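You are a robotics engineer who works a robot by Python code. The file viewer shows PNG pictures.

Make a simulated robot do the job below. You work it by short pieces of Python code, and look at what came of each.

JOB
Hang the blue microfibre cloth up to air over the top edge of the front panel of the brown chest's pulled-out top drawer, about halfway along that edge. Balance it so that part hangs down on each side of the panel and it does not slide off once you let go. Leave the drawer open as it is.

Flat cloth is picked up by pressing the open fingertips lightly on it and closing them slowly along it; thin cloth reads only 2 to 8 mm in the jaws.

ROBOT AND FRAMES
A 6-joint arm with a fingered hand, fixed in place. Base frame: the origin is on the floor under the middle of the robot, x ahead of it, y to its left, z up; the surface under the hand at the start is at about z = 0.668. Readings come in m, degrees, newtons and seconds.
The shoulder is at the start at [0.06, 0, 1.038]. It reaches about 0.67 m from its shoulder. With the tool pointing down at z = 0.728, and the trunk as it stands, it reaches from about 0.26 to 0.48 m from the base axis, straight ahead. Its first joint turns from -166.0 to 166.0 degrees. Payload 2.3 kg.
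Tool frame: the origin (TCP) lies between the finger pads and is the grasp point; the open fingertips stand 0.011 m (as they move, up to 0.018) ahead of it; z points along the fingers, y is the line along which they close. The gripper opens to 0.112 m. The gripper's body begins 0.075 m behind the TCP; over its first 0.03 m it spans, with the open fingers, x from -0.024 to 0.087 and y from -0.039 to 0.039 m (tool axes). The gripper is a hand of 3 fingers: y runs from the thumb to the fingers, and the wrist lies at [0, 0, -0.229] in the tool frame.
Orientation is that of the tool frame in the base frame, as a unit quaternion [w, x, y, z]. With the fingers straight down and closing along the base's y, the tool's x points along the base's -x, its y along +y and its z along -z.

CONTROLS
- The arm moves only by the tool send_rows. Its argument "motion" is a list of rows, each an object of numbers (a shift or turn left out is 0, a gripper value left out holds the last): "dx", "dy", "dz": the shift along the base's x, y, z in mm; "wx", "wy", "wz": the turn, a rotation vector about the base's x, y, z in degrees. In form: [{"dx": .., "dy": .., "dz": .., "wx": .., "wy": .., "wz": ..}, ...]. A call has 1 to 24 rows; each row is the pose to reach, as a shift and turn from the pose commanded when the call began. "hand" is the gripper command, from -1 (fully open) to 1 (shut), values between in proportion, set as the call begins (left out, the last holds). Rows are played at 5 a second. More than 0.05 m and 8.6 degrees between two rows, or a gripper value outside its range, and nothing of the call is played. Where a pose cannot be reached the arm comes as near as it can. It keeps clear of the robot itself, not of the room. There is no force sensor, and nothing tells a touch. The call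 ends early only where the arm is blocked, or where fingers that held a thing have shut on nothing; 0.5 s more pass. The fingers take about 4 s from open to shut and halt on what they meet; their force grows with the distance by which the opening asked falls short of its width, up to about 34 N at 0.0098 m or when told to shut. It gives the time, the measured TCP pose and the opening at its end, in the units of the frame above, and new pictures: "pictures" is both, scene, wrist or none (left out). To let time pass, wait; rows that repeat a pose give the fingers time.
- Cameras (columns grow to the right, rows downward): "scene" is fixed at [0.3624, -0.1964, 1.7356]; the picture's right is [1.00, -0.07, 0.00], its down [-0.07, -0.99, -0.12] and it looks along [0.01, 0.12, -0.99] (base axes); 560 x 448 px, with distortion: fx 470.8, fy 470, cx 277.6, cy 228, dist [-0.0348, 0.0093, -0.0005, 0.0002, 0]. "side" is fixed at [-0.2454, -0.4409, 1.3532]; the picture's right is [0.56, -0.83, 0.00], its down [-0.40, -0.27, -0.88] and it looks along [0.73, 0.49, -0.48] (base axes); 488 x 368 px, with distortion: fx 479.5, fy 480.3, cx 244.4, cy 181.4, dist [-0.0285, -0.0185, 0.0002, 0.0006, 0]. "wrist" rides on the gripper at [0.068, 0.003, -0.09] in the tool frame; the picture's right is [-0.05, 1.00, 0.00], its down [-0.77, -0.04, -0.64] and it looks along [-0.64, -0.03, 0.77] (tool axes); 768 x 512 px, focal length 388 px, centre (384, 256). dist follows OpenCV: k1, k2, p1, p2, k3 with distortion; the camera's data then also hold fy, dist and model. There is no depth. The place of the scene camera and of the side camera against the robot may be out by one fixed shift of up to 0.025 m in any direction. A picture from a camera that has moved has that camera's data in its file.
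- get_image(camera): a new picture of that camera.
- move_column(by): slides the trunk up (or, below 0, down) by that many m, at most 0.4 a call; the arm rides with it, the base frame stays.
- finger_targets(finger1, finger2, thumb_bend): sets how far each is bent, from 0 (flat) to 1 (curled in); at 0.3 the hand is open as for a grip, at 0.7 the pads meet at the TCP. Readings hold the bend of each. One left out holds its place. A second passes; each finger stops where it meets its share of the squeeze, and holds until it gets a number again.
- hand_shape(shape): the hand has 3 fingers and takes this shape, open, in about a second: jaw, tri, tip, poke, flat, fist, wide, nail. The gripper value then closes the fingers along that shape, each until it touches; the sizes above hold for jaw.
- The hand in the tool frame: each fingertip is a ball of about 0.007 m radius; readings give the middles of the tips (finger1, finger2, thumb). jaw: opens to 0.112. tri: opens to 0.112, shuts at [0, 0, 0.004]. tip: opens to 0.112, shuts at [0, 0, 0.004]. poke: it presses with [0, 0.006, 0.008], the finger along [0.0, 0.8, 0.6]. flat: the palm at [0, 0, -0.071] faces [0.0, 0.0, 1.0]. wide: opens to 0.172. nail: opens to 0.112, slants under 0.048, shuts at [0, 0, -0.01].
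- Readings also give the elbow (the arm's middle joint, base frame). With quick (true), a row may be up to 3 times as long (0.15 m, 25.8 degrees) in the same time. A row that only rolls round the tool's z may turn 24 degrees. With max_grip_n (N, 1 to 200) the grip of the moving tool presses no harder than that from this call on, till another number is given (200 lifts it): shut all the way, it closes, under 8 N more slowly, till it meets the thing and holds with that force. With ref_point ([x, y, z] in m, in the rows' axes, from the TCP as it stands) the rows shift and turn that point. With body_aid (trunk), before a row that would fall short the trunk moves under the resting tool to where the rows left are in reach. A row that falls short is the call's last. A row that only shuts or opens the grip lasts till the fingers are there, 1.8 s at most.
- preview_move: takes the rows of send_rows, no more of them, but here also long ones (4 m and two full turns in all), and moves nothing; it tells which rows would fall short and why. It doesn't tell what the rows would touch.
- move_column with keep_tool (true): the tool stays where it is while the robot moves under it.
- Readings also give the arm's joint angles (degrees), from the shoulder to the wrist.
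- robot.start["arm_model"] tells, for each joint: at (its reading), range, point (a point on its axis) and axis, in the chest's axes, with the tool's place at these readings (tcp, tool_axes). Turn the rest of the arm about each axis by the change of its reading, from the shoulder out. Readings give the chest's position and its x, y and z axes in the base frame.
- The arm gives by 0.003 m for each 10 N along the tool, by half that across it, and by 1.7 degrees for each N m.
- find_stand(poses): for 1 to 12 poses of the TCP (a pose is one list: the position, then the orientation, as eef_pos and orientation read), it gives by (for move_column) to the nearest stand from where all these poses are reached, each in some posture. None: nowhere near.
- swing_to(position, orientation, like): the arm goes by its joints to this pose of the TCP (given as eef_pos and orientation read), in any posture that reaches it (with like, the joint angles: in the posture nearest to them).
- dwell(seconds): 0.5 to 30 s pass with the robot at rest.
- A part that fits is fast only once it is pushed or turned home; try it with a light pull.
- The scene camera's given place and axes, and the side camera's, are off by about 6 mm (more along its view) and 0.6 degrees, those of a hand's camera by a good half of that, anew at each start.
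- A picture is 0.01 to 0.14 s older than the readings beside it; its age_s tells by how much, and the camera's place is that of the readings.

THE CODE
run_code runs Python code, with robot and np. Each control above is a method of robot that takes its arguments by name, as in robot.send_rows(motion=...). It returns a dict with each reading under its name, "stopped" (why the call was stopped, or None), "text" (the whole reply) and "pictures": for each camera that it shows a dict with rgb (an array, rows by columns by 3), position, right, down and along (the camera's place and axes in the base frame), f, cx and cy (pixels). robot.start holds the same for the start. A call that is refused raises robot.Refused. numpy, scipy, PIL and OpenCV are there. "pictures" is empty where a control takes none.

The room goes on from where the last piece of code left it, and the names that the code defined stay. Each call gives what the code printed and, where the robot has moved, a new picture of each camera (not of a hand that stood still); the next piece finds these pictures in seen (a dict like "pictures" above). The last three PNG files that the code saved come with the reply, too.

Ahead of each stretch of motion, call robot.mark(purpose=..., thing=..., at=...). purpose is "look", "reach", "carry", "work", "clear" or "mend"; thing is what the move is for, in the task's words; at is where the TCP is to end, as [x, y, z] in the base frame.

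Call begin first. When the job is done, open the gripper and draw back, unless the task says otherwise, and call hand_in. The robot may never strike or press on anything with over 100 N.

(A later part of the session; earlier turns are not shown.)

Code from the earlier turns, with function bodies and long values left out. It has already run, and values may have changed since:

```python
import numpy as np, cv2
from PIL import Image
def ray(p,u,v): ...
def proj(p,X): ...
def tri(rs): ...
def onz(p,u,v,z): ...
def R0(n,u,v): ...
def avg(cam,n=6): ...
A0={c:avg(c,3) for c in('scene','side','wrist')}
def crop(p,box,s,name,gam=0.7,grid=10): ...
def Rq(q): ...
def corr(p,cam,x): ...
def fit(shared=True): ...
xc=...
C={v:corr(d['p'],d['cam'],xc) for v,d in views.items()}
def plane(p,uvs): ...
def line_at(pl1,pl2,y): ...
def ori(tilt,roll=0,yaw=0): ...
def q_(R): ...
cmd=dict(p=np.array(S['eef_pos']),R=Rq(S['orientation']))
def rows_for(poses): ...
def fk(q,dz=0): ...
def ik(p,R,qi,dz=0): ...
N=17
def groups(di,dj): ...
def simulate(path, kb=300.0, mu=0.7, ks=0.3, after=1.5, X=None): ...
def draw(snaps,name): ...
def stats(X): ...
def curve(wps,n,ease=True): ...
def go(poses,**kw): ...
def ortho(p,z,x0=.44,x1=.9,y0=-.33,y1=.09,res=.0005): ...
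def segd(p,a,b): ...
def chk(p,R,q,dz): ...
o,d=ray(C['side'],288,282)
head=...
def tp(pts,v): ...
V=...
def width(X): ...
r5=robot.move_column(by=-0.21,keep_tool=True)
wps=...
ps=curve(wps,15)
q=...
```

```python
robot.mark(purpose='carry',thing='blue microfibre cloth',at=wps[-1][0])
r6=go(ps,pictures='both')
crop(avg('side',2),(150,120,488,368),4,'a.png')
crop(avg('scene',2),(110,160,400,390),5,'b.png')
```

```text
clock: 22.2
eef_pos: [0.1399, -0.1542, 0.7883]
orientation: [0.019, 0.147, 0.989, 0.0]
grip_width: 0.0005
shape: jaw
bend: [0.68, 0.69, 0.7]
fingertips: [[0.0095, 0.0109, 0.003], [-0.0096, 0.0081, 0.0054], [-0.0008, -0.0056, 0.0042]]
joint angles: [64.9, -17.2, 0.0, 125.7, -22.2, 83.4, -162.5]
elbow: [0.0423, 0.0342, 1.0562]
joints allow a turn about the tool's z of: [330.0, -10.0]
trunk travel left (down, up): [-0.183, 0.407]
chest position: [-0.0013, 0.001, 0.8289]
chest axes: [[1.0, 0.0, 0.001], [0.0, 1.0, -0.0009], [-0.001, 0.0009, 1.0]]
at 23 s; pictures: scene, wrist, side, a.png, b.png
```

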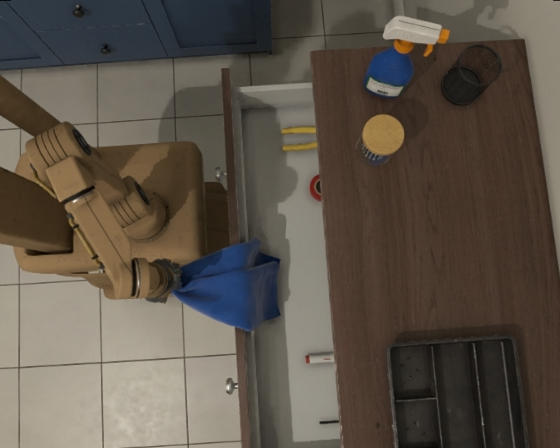

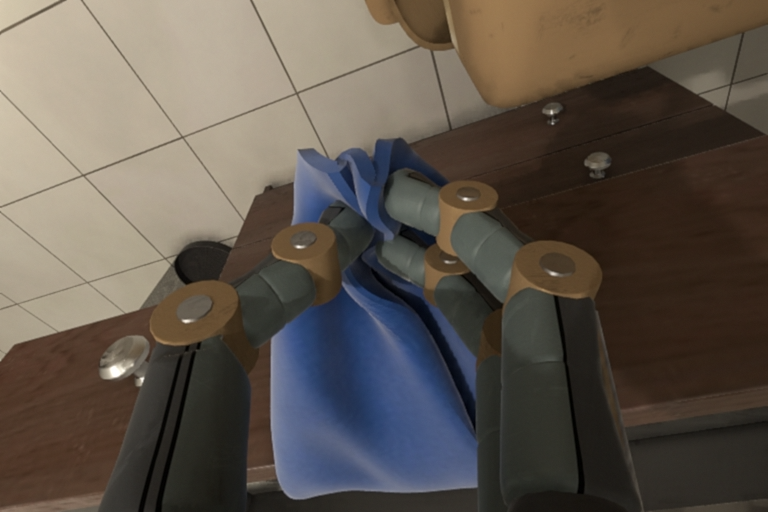

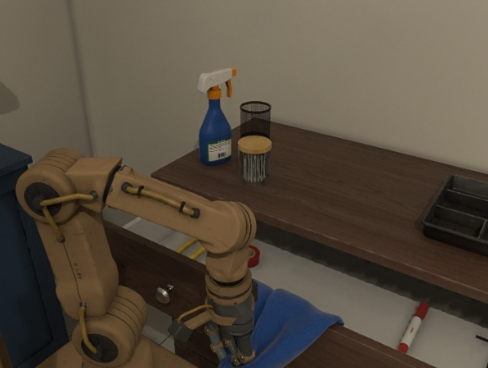

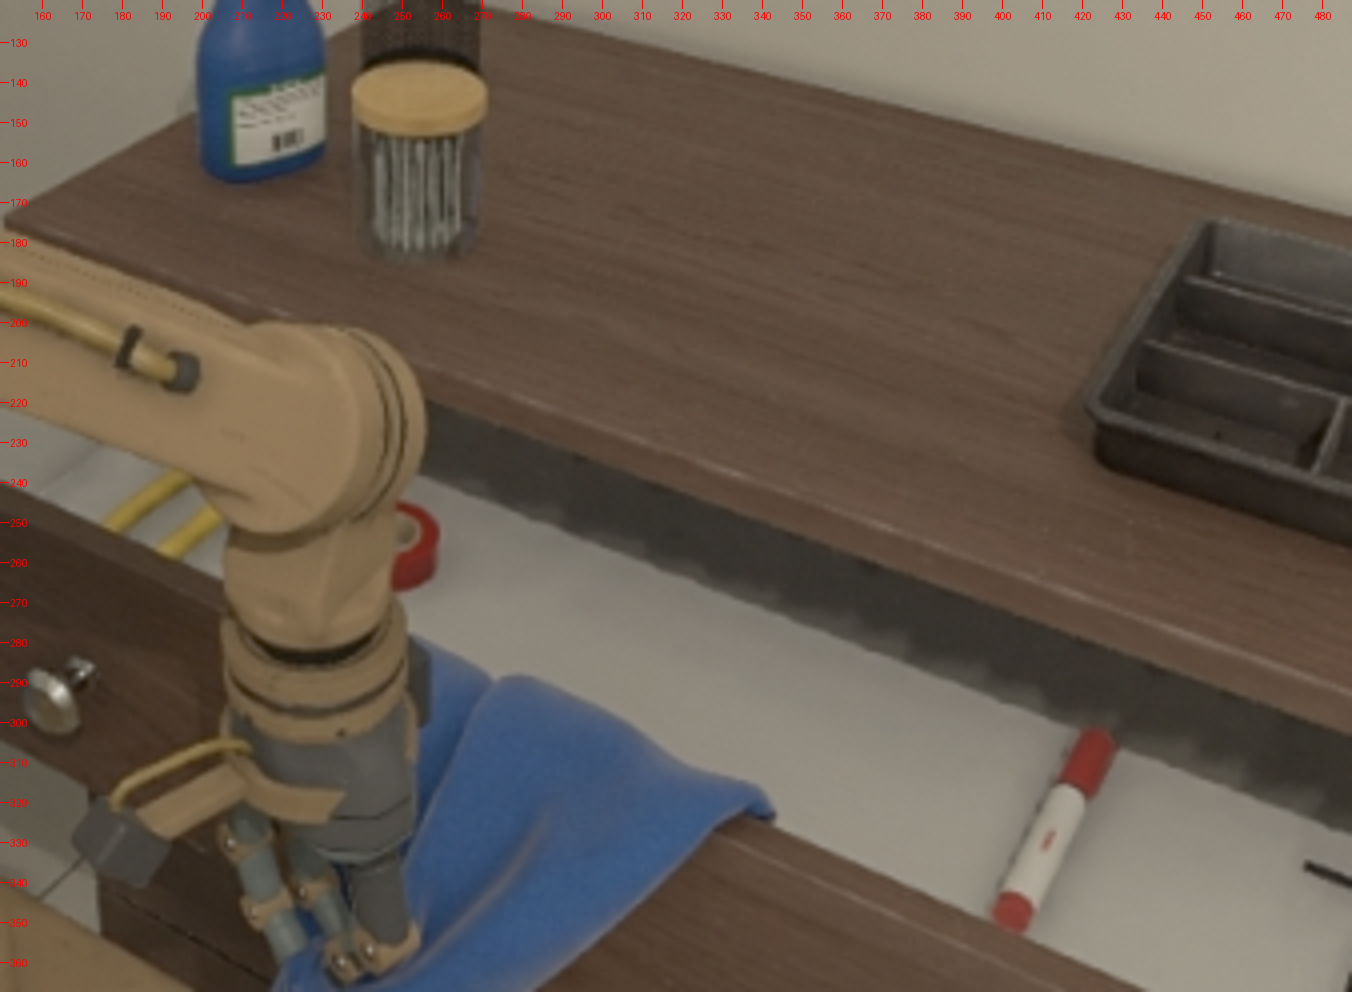

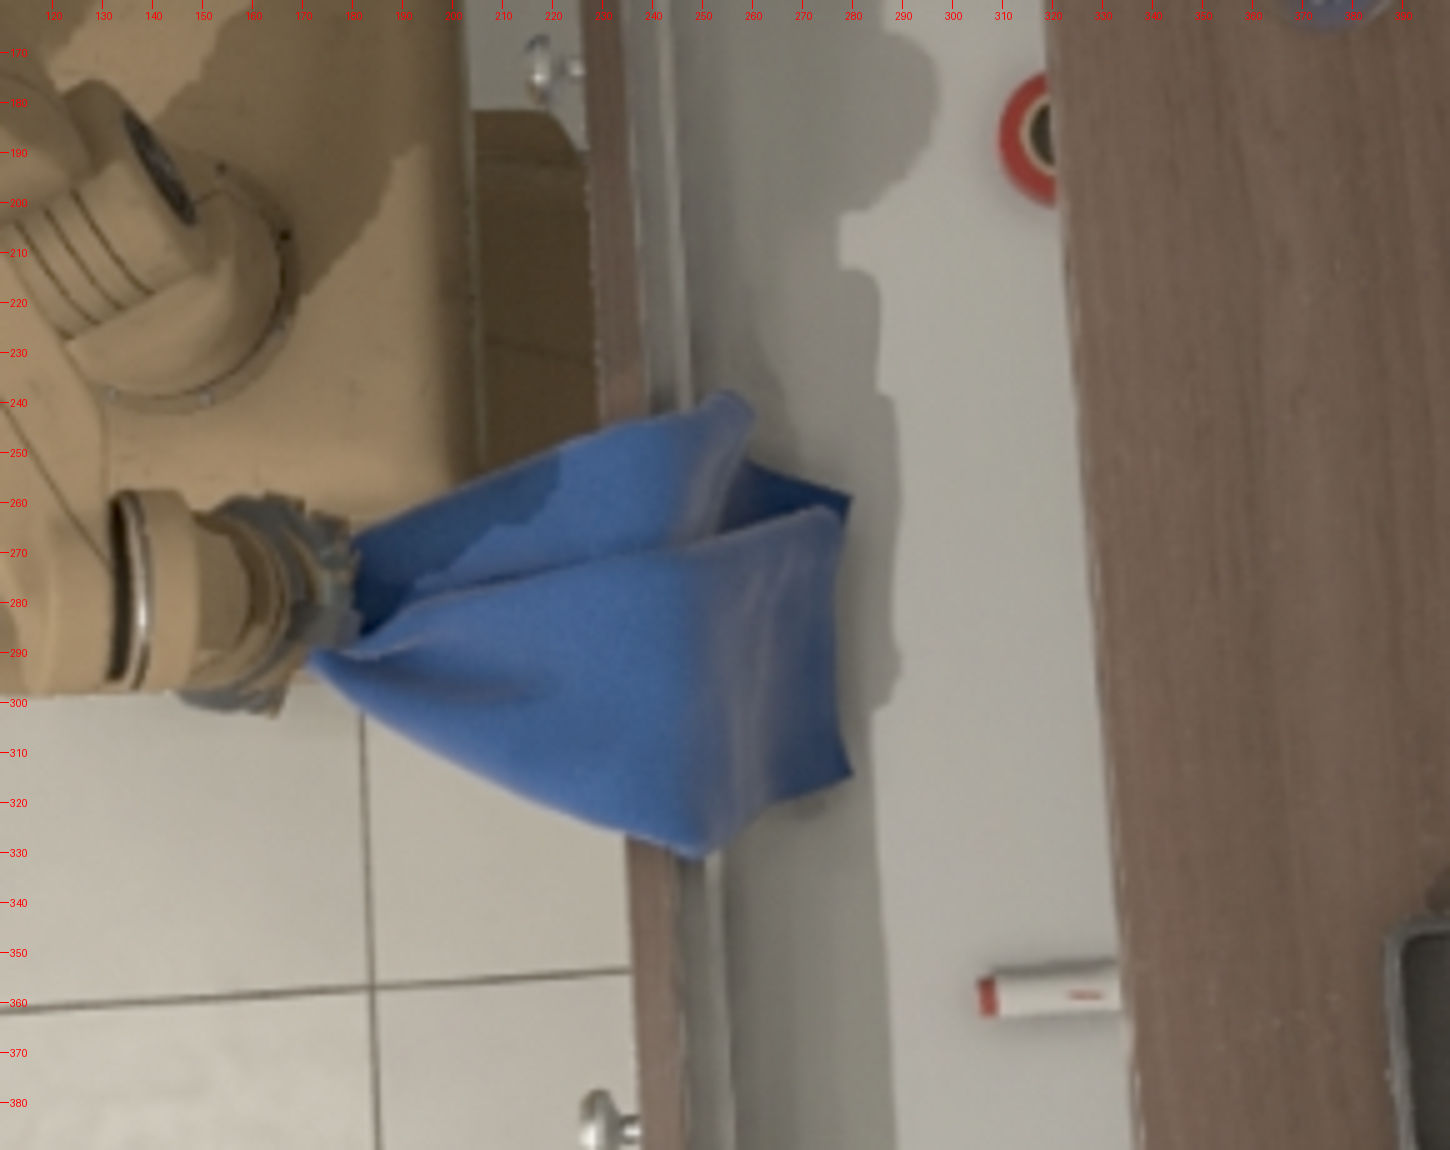

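```python
print('on edge',onz(C['scene'],234,244,.8),onz(C['scene'],240,328,.8),'knobs',onz(C['scene'],217.5,173.5,.713),onz(C['scene'],229.5,385.5,.713))
wps=[([.138,-.156,.745],ori(0,0,-15)),([.163,-.16,.702],ori(0,0,-9))]
ps=curve(wps,8)
pv=robot.preview_move(motion=rows_for(ps))['text'];print(pv)
if pv.startswith('every'):
    robot.mark(purpose='carry',thing='blue microfibre cloth',at=wps[-1][0])
    r7=go(ps,pictures='both')
    crop(avg('side',2),(150,200,400,368),5,'a.png')
    crop(avg('scene',2),(110,160,400,390),5,'b.png')
```

```text
on edge [ 0.2697 -0.0892  0.8   ] [ 0.2717 -0.2531  0.8   ] knobs [0.2347 0.0785 0.713 ] [ 0.235  -0.3761  0.713 ]
every row is in reach
fingertips at the last pose, as now bent (base frame): [[0.156, -0.15, 0.697], [0.175, -0.155, 0.696], [0.163, -0.168, 0.697]]
clock: 25.4
eef_pos: [0.1628, -0.1612, 0.7013]
orientation: [0.002, 0.079, 0.997, 0.001]
grip_width: 0.0005
shape: jaw
bend: [0.68, 0.69, 0.7]
fingertips: [[0.0095, 0.0109, 0.003], [-0.0102, 0.0075, 0.0052], [0.0003, -0.006, 0.0036]]
joint angles: [57.5, -1.8, 0.0, 136.9, -13.5, 52.3, -152.5]
elbow: [0.0733, -0.0167, 1.0571]
joints allow a turn about the tool's z of: [320.0, -20.0]
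trunk travel left (down, up): [-0.183, 0.407]
chest position: [-0.0013, 0.001, 0.8289]
chest axes: [[1.0, 0.0, 0.001], [0.0, 1.0, -0.0008], [-0.001, 0.0008, 1.0]]
at 26 s; pictures: scene, wrist, side, a.png, b.png
```

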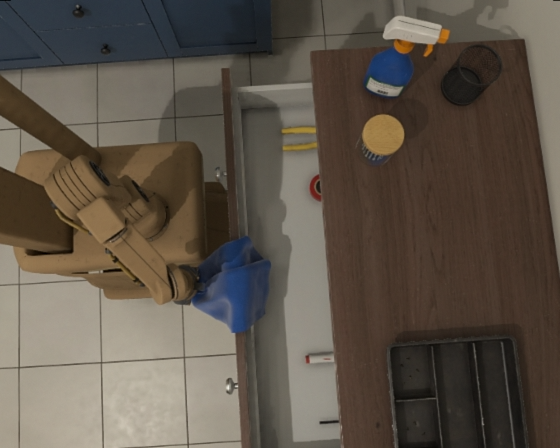

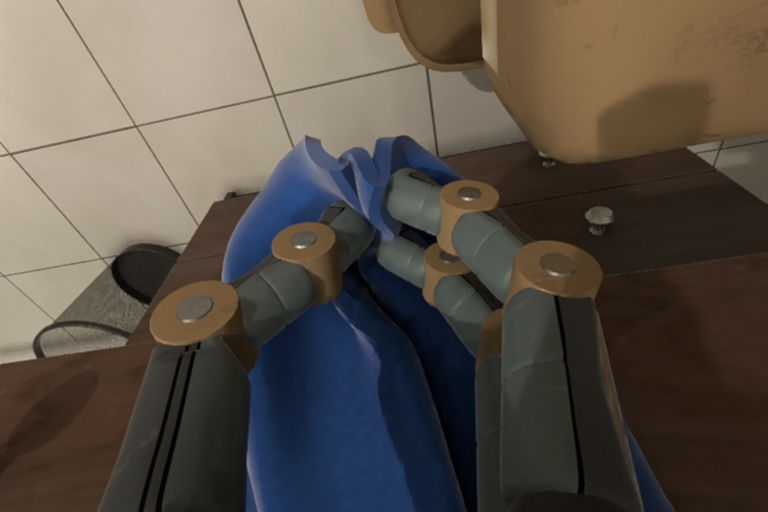

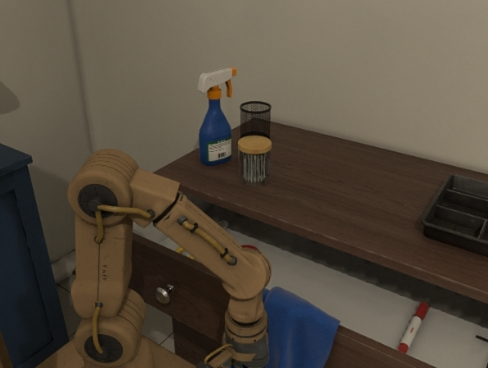

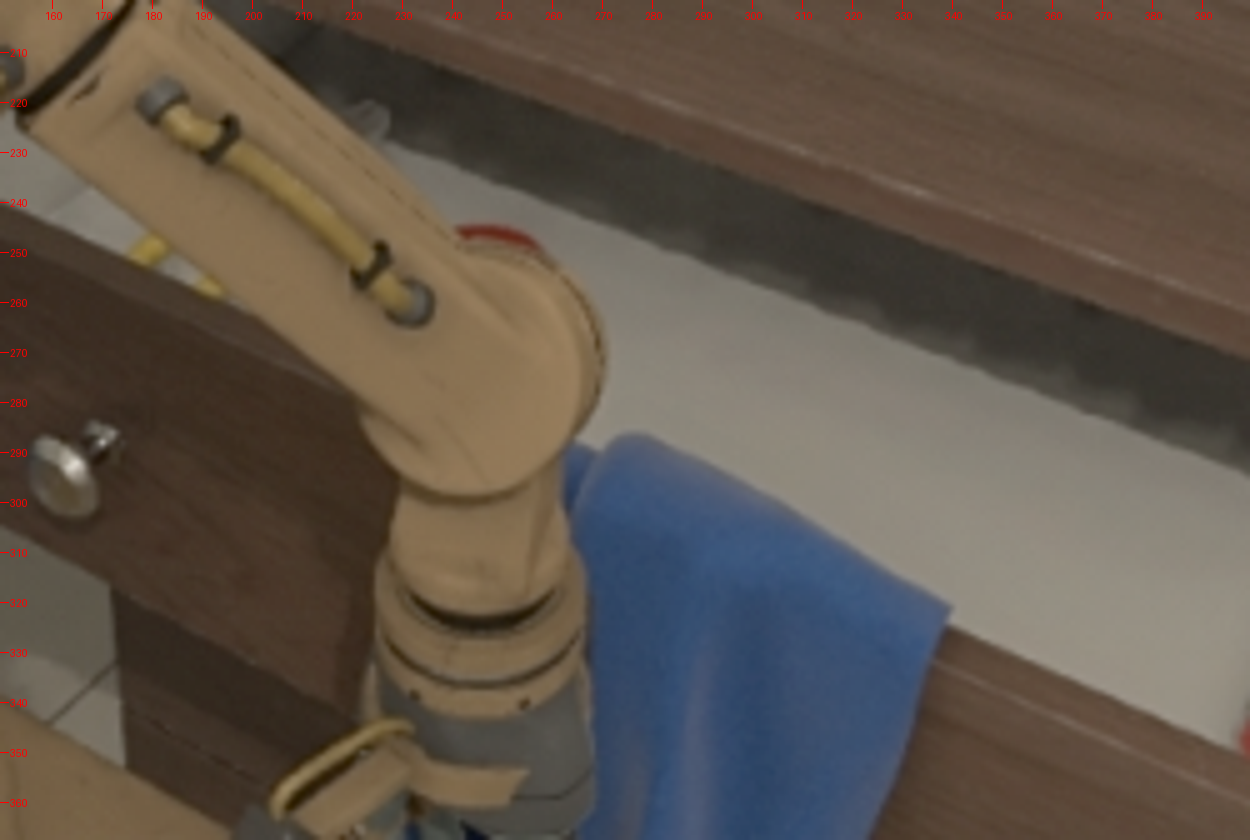

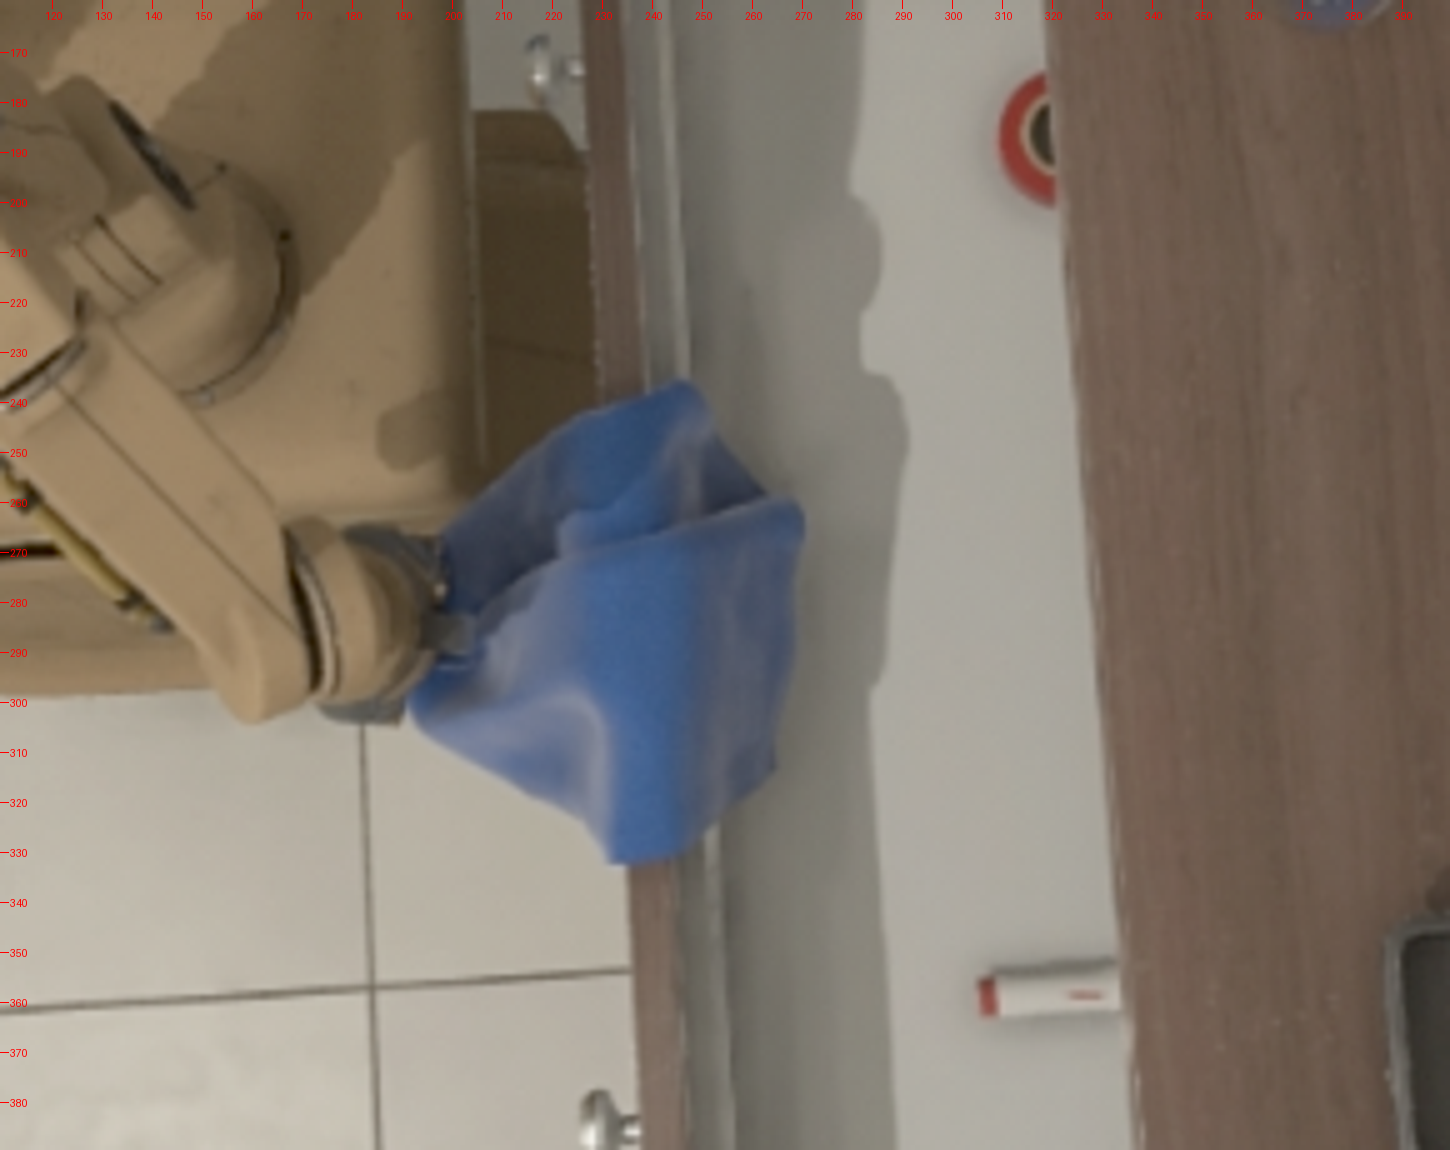

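```python
robot.mark(purpose='clear',thing='blue microfibre cloth',at=list(map(float,cmd['p'])))
r8=go([(cmd['p'].copy(),cmd['R'])],hand=0.1,pictures='both')
crop(avg('scene',2),(110,160,400,390),5,'b.png')
```

```text
clock: 26.9
eef_pos: [0.1629, -0.1615, 0.7014]
orientation: [0.001, 0.079, 0.997, 0.001]
grip_width: 0.051
shape: jaw
bend: [0.52, 0.52, 0.52]
fingertips: [[0.0092, 0.0322, 0.0032], [-0.0098, 0.0327, 0.0043], [0.0002, -0.0334, 0.0039]]
joint angles: [57.4, -1.6, 0.0, 136.7, -13.7, 52.5, -152.3]
elbow: [0.0724, -0.023, 1.0577]
joints allow a turn about the tool's z of: [320.0, -20.0]
trunk travel left (down, up): [-0.183, 0.407]
chest position: [-0.0013, 0.0009, 0.8289]
chest axes: [[1.0, 0.0, 0.001], [0.0, 1.0, -0.0008], [-0.001, 0.0008, 1.0]]
at 28 s; pictures: scene, wrist, side, b.png
```

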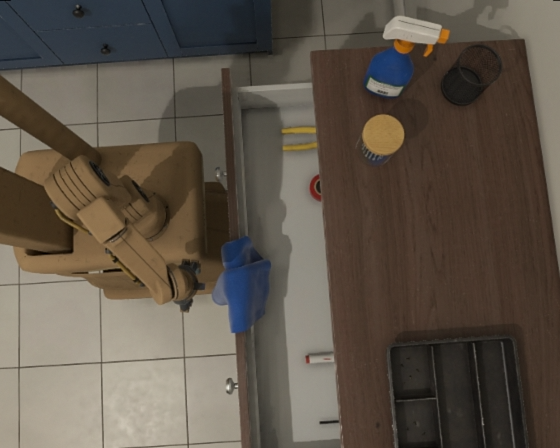

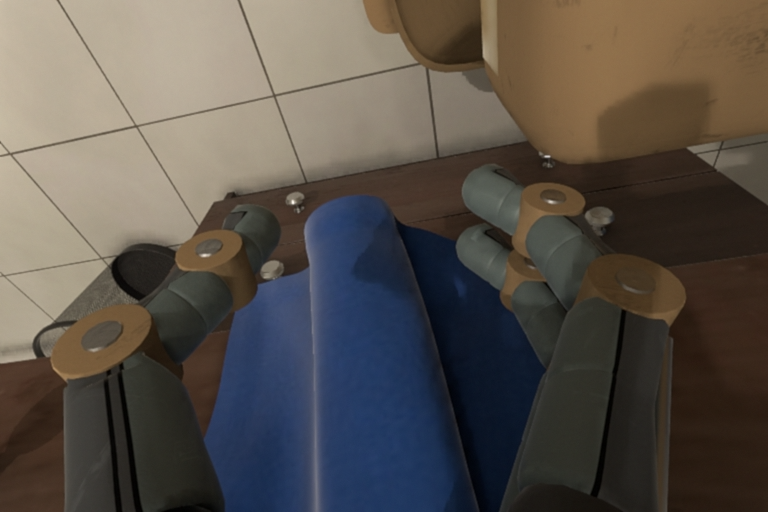

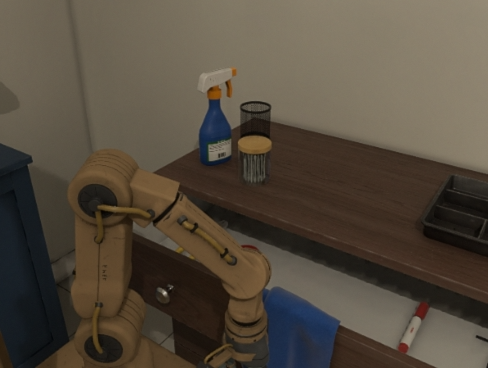

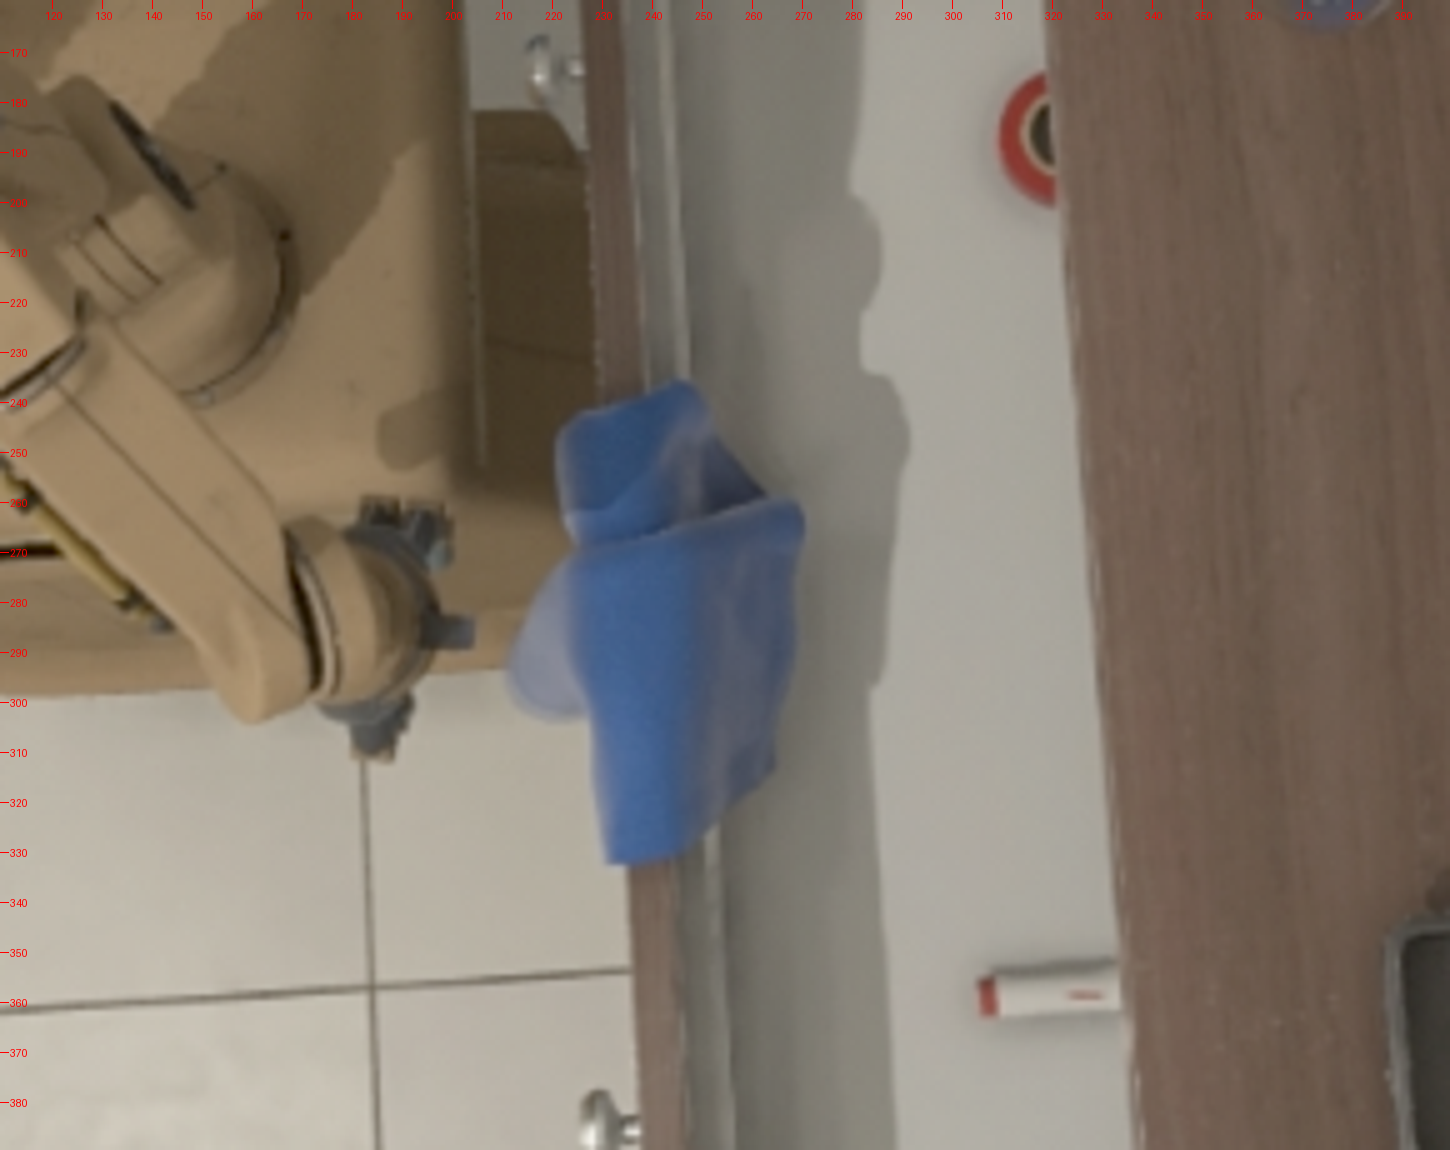

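```python
before=avg('scene',2)
wps=[([.16,-.165,.80],ori(2,0,-18)),([.165,-.17,.94],ori(7,0,-30))]
ps=curve(wps,10)
q=np.array(r8['joint angles'])
for p,R in ps[::3]: q=chk(p.round(3),R,q,-.2094)
pv=robot.preview_move(motion=rows_for(ps))['text'];print(pv)
if pv.startswith('every'):
    robot.mark(purpose='clear',thing='blue microfibre cloth',at=wps[-1][0])
    r9=go(ps,hand=-1,pictures='both')
    A9={c:avg(c,2) for c in('scene','side','wrist')}
    crop(A9['side'],(150,200,400,368),5,'a.png')
    crop(A9['scene'],(110,160,400,390),5,'b.png')
```

```text
-0.2094 [ 0.162 -0.161  0.715] [  58.   -5.    0.  135.  -15.   57. -153.] err 0.0 cam-col 0.151 cam-upper 0.152 elbow [ 0.07 -0.01  1.06]
-0.2094 [ 0.16  -0.165  0.79 ] [  60.  -13.    0.  122.  -22.   83. -158.] err 0.0 cam-col 0.154 cam-upper 0.148 elbow [0.05 0.02 1.06]
-0.2094 [ 0.162 -0.168  0.882] [  62.  -14.    0.   98.  -34.  112. -164.] err 0.0 cam-col 0.195 cam-upper 0.149 elbow [0.05 0.02 1.06]
-0.2094 [ 0.165 -0.17   0.94 ] [  63.   -9.    0.   77.  -46.  135. -172.] err 0.0 cam-col 0.235 cam-upper 0.136 elbow [0.06 0.01 1.06]
every row is in reach
fingertips at the last pose, as now bent (base frame): [[0.174, -0.139, 0.934], [0.191, -0.149, 0.936], [0.15, -0.2, 0.935]]
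clock: 31.0
eef_pos: [0.1666, -0.1723, 0.9393]
orientation: [0.06, 0.258, 0.964, -0.015]
grip_width: 0.1111
shape: jaw
bend: [0.3, 0.3, 0.31]
fingertips: [[0.0095, 0.0635, 0.0048], [-0.0098, 0.0626, 0.0037], [0.0009, -0.0639, 0.0032]]
joint angles: [62.5, -8.6, 0.0, 76.4, -46.6, 135.2, -171.7]
elbow: [0.0578, 0.0015, 1.0592]
joints allow a turn about the tool's z of: [340.0, 0.0]
trunk travel left (down, up): [-0.183, 0.407]
chest position: [-0.0013, 0.001, 0.8289]
chest axes: [[1.0, 0.0, 0.001], [0.0, 1.0, -0.0008], [-0.001, 0.0008, 1.0]]
at 31 s; pictures: scene, wrist, side, a.png, b.png
```

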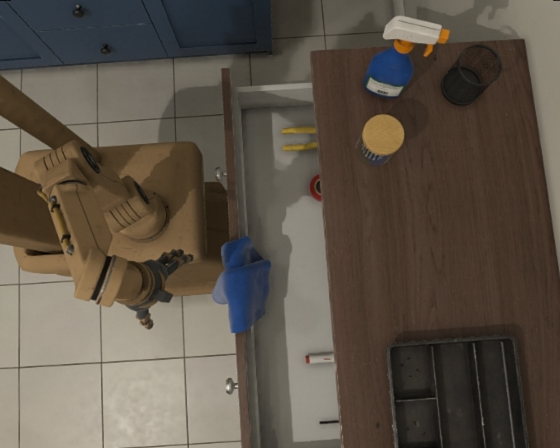

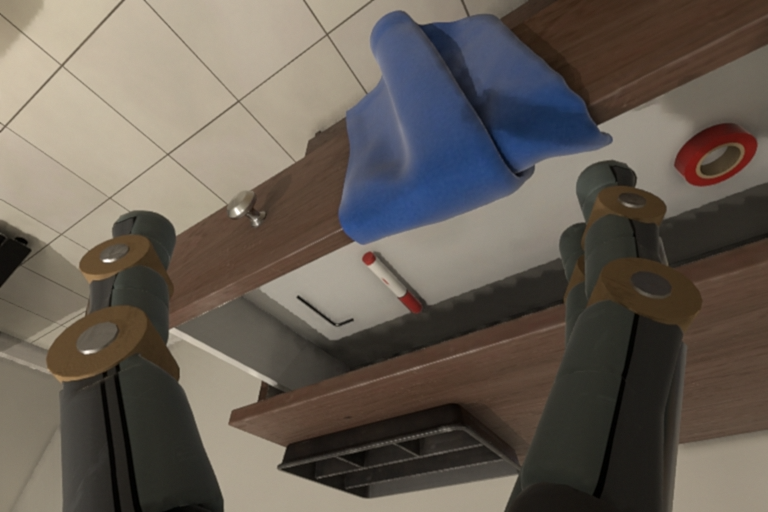

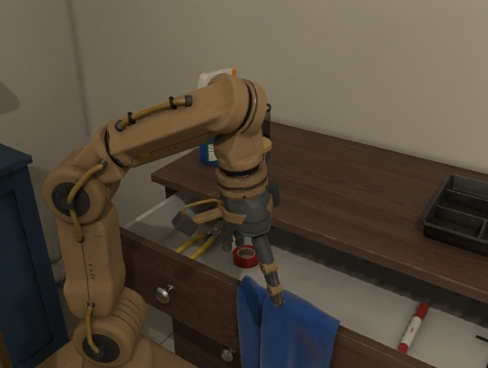

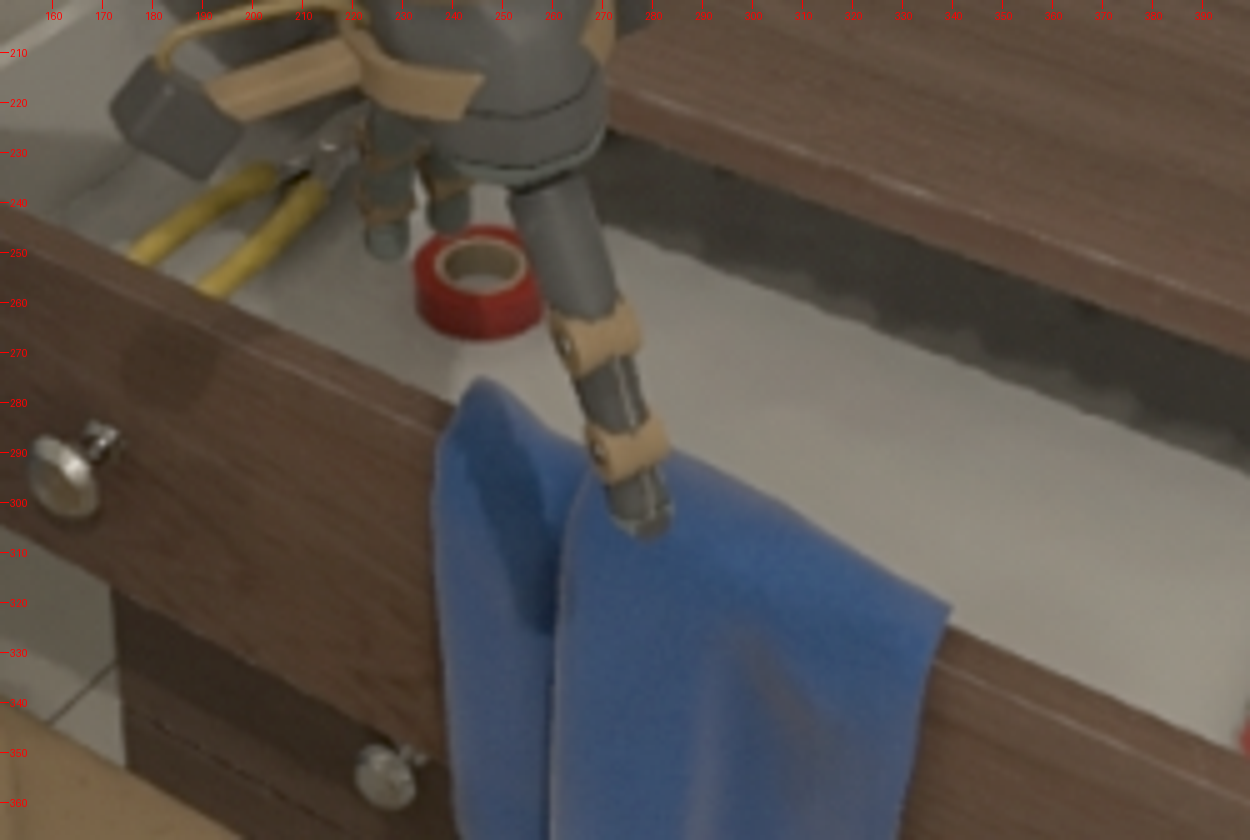

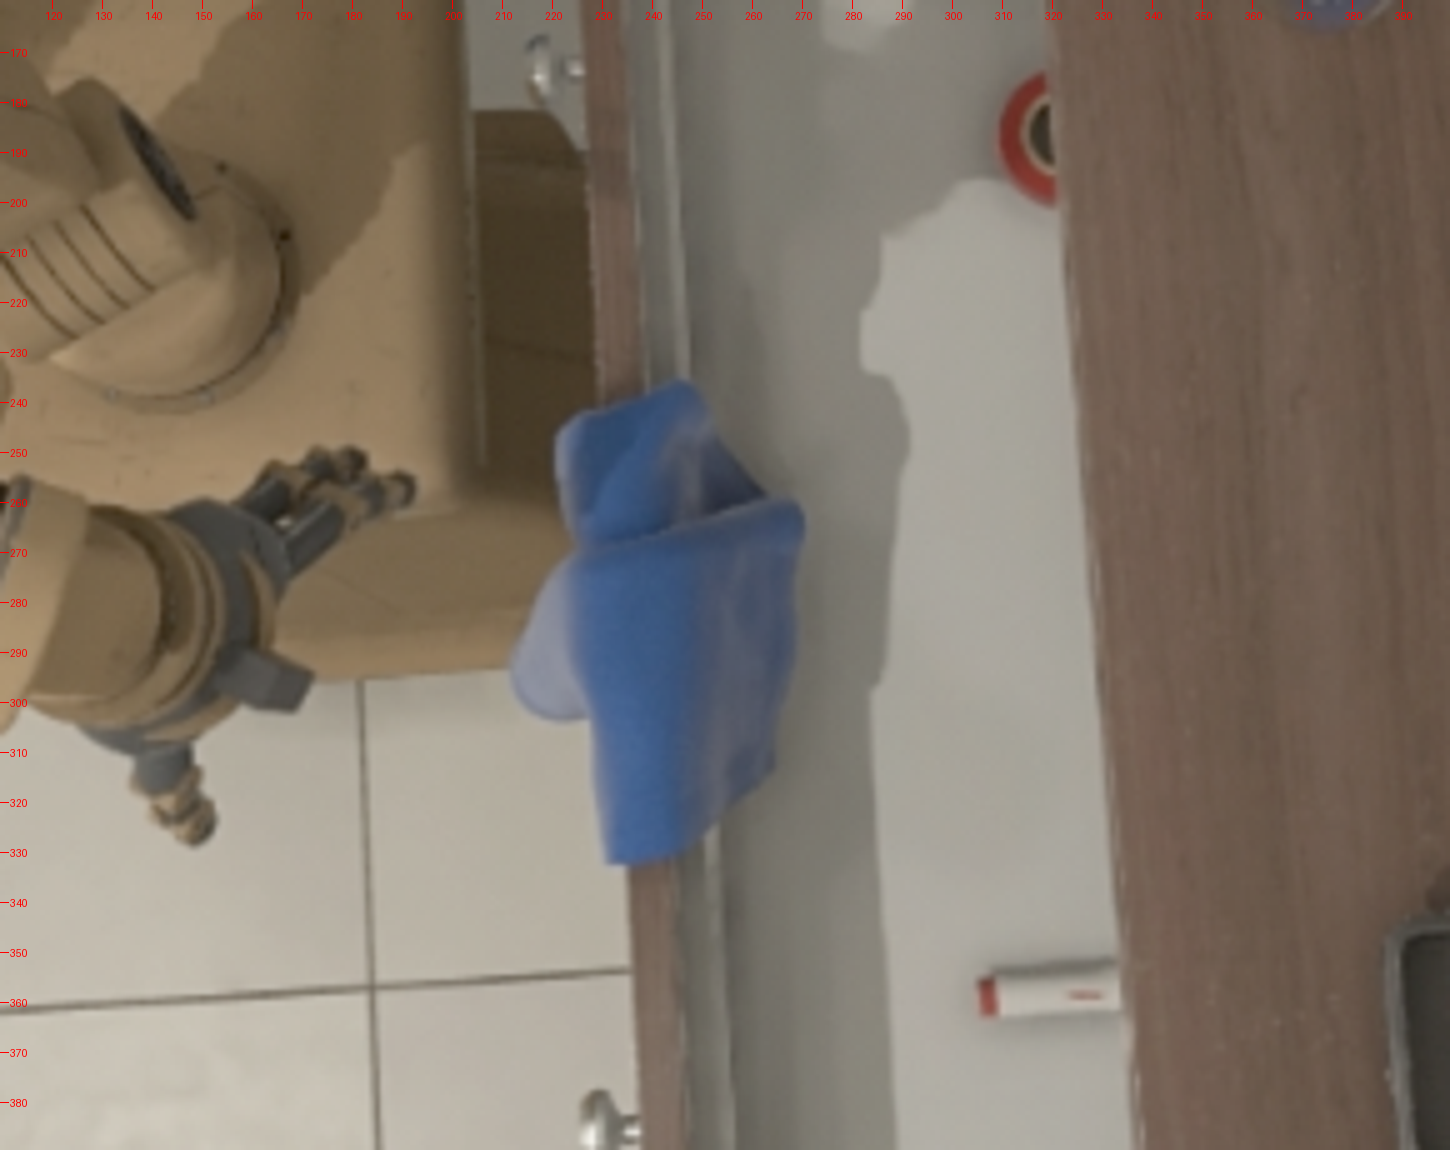

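```python
robot.dwell(seconds=4)
B={c:avg(c,2) for c in('scene','side','wrist')}
def mask(p,box=None):
    a=p['rgb'].astype(int); m=(a[...,2]>a[...,0]+25)
    if box: k=np.zeros_like(m);k[box[1]:box[3],box[0]:box[2]]=1;m&=k
    return m
for n,a,b,box in(('scene',before,B['scene'],(200,220,300,350)),('wrist',A9['wrist'],B['wrist'],(300,0,640,260))):
    m1,m2=mask(a,box),mask(b,box); print(n,m1.sum(),m2.sum(),np.argwhere(m1).mean(0),np.argwhere(m2).mean(0))
w8=corr(r8['pictures']['wrist'],'wrist',xc);w9=corr(B['wrist'],'wrist',xc)
print('outer hem, pleat',tri([ray(w8,350,196),ray(w9,391,12),ray(C['scene'],211.5,295)]))
print('outer hem, right corner',tri([ray(w8,243,290),ray(w9,346,113)]))
print('on edge',onz(C['scene'],234,240,.8),onz(C['scene'],240,332,.8))
print('panel right end',onz(w9,168,325,.796))
Image.fromarray(np.hstack([A0['scene']['rgb'],B['scene']['rgb'],np.clip(3*np.abs(A0['scene']['rgb'].astype(int)-B['scene']['rgb']),0,255).astype('u1')])).save('a.png')
```

```text
scene 2487 2497 [283.3092 240.5082] [283.1286 240.3248]
wrist 32969 32662 [127.3942 452.8713] [127.4855 453.1801]
outer hem, pleat (array([ 0.1956, -0.1812,  0.6197]), [0.0004, 0.0049, 0.0051])
outer hem, right corner (array([ 0.2557, -0.2697,  0.6081]), [0.0009, 0.0009])
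on edge [ 0.2702 -0.0812  0.8   ] [ 0.2712 -0.2607  0.8   ]
panel right end [ 0.2692 -0.49    0.796 ]
at 35 s; pictures: scene, wrist, side, a.png
```

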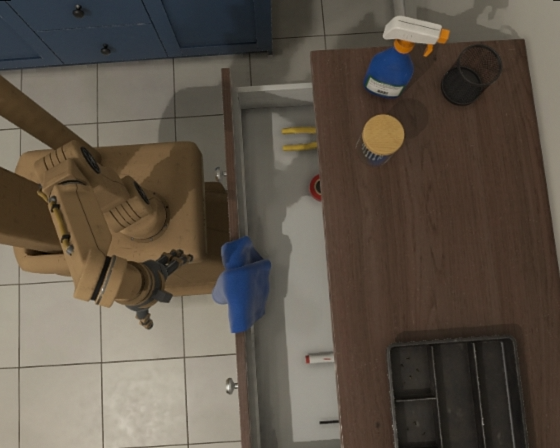

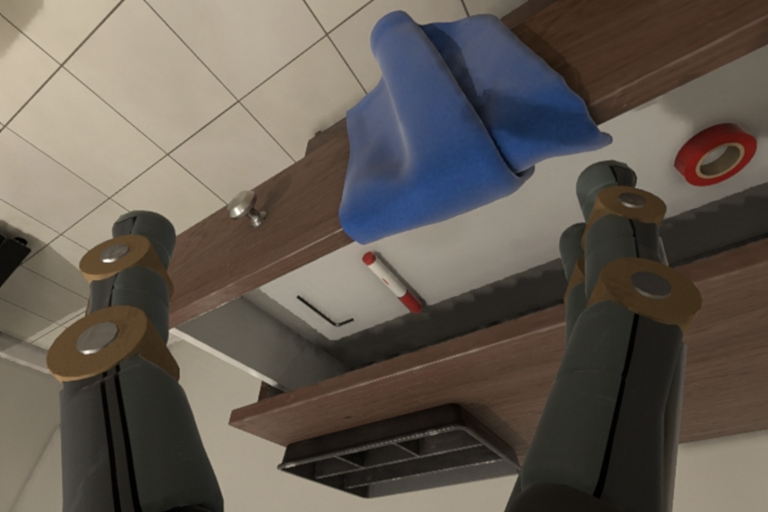

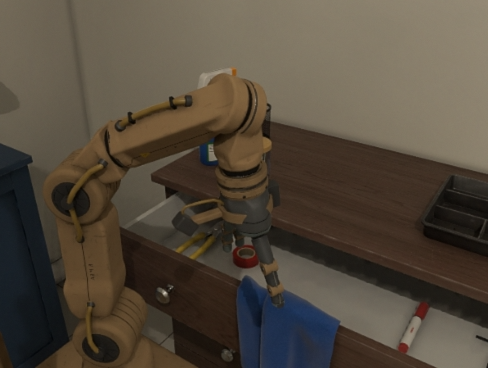

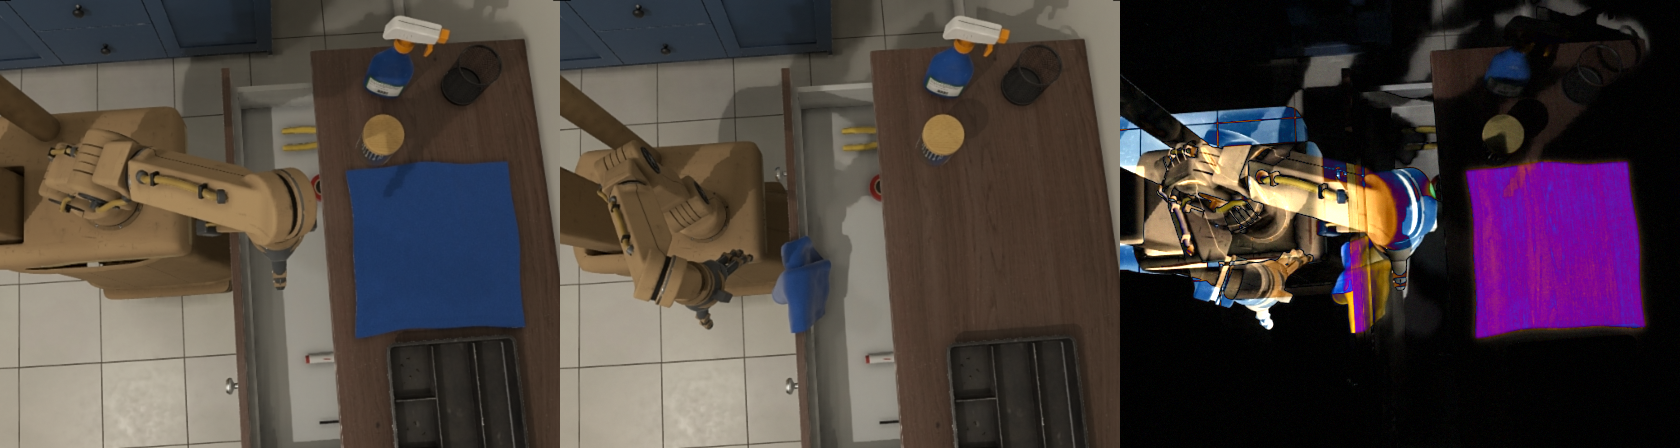

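Request:
hand_in()

```text
Handed in.
```

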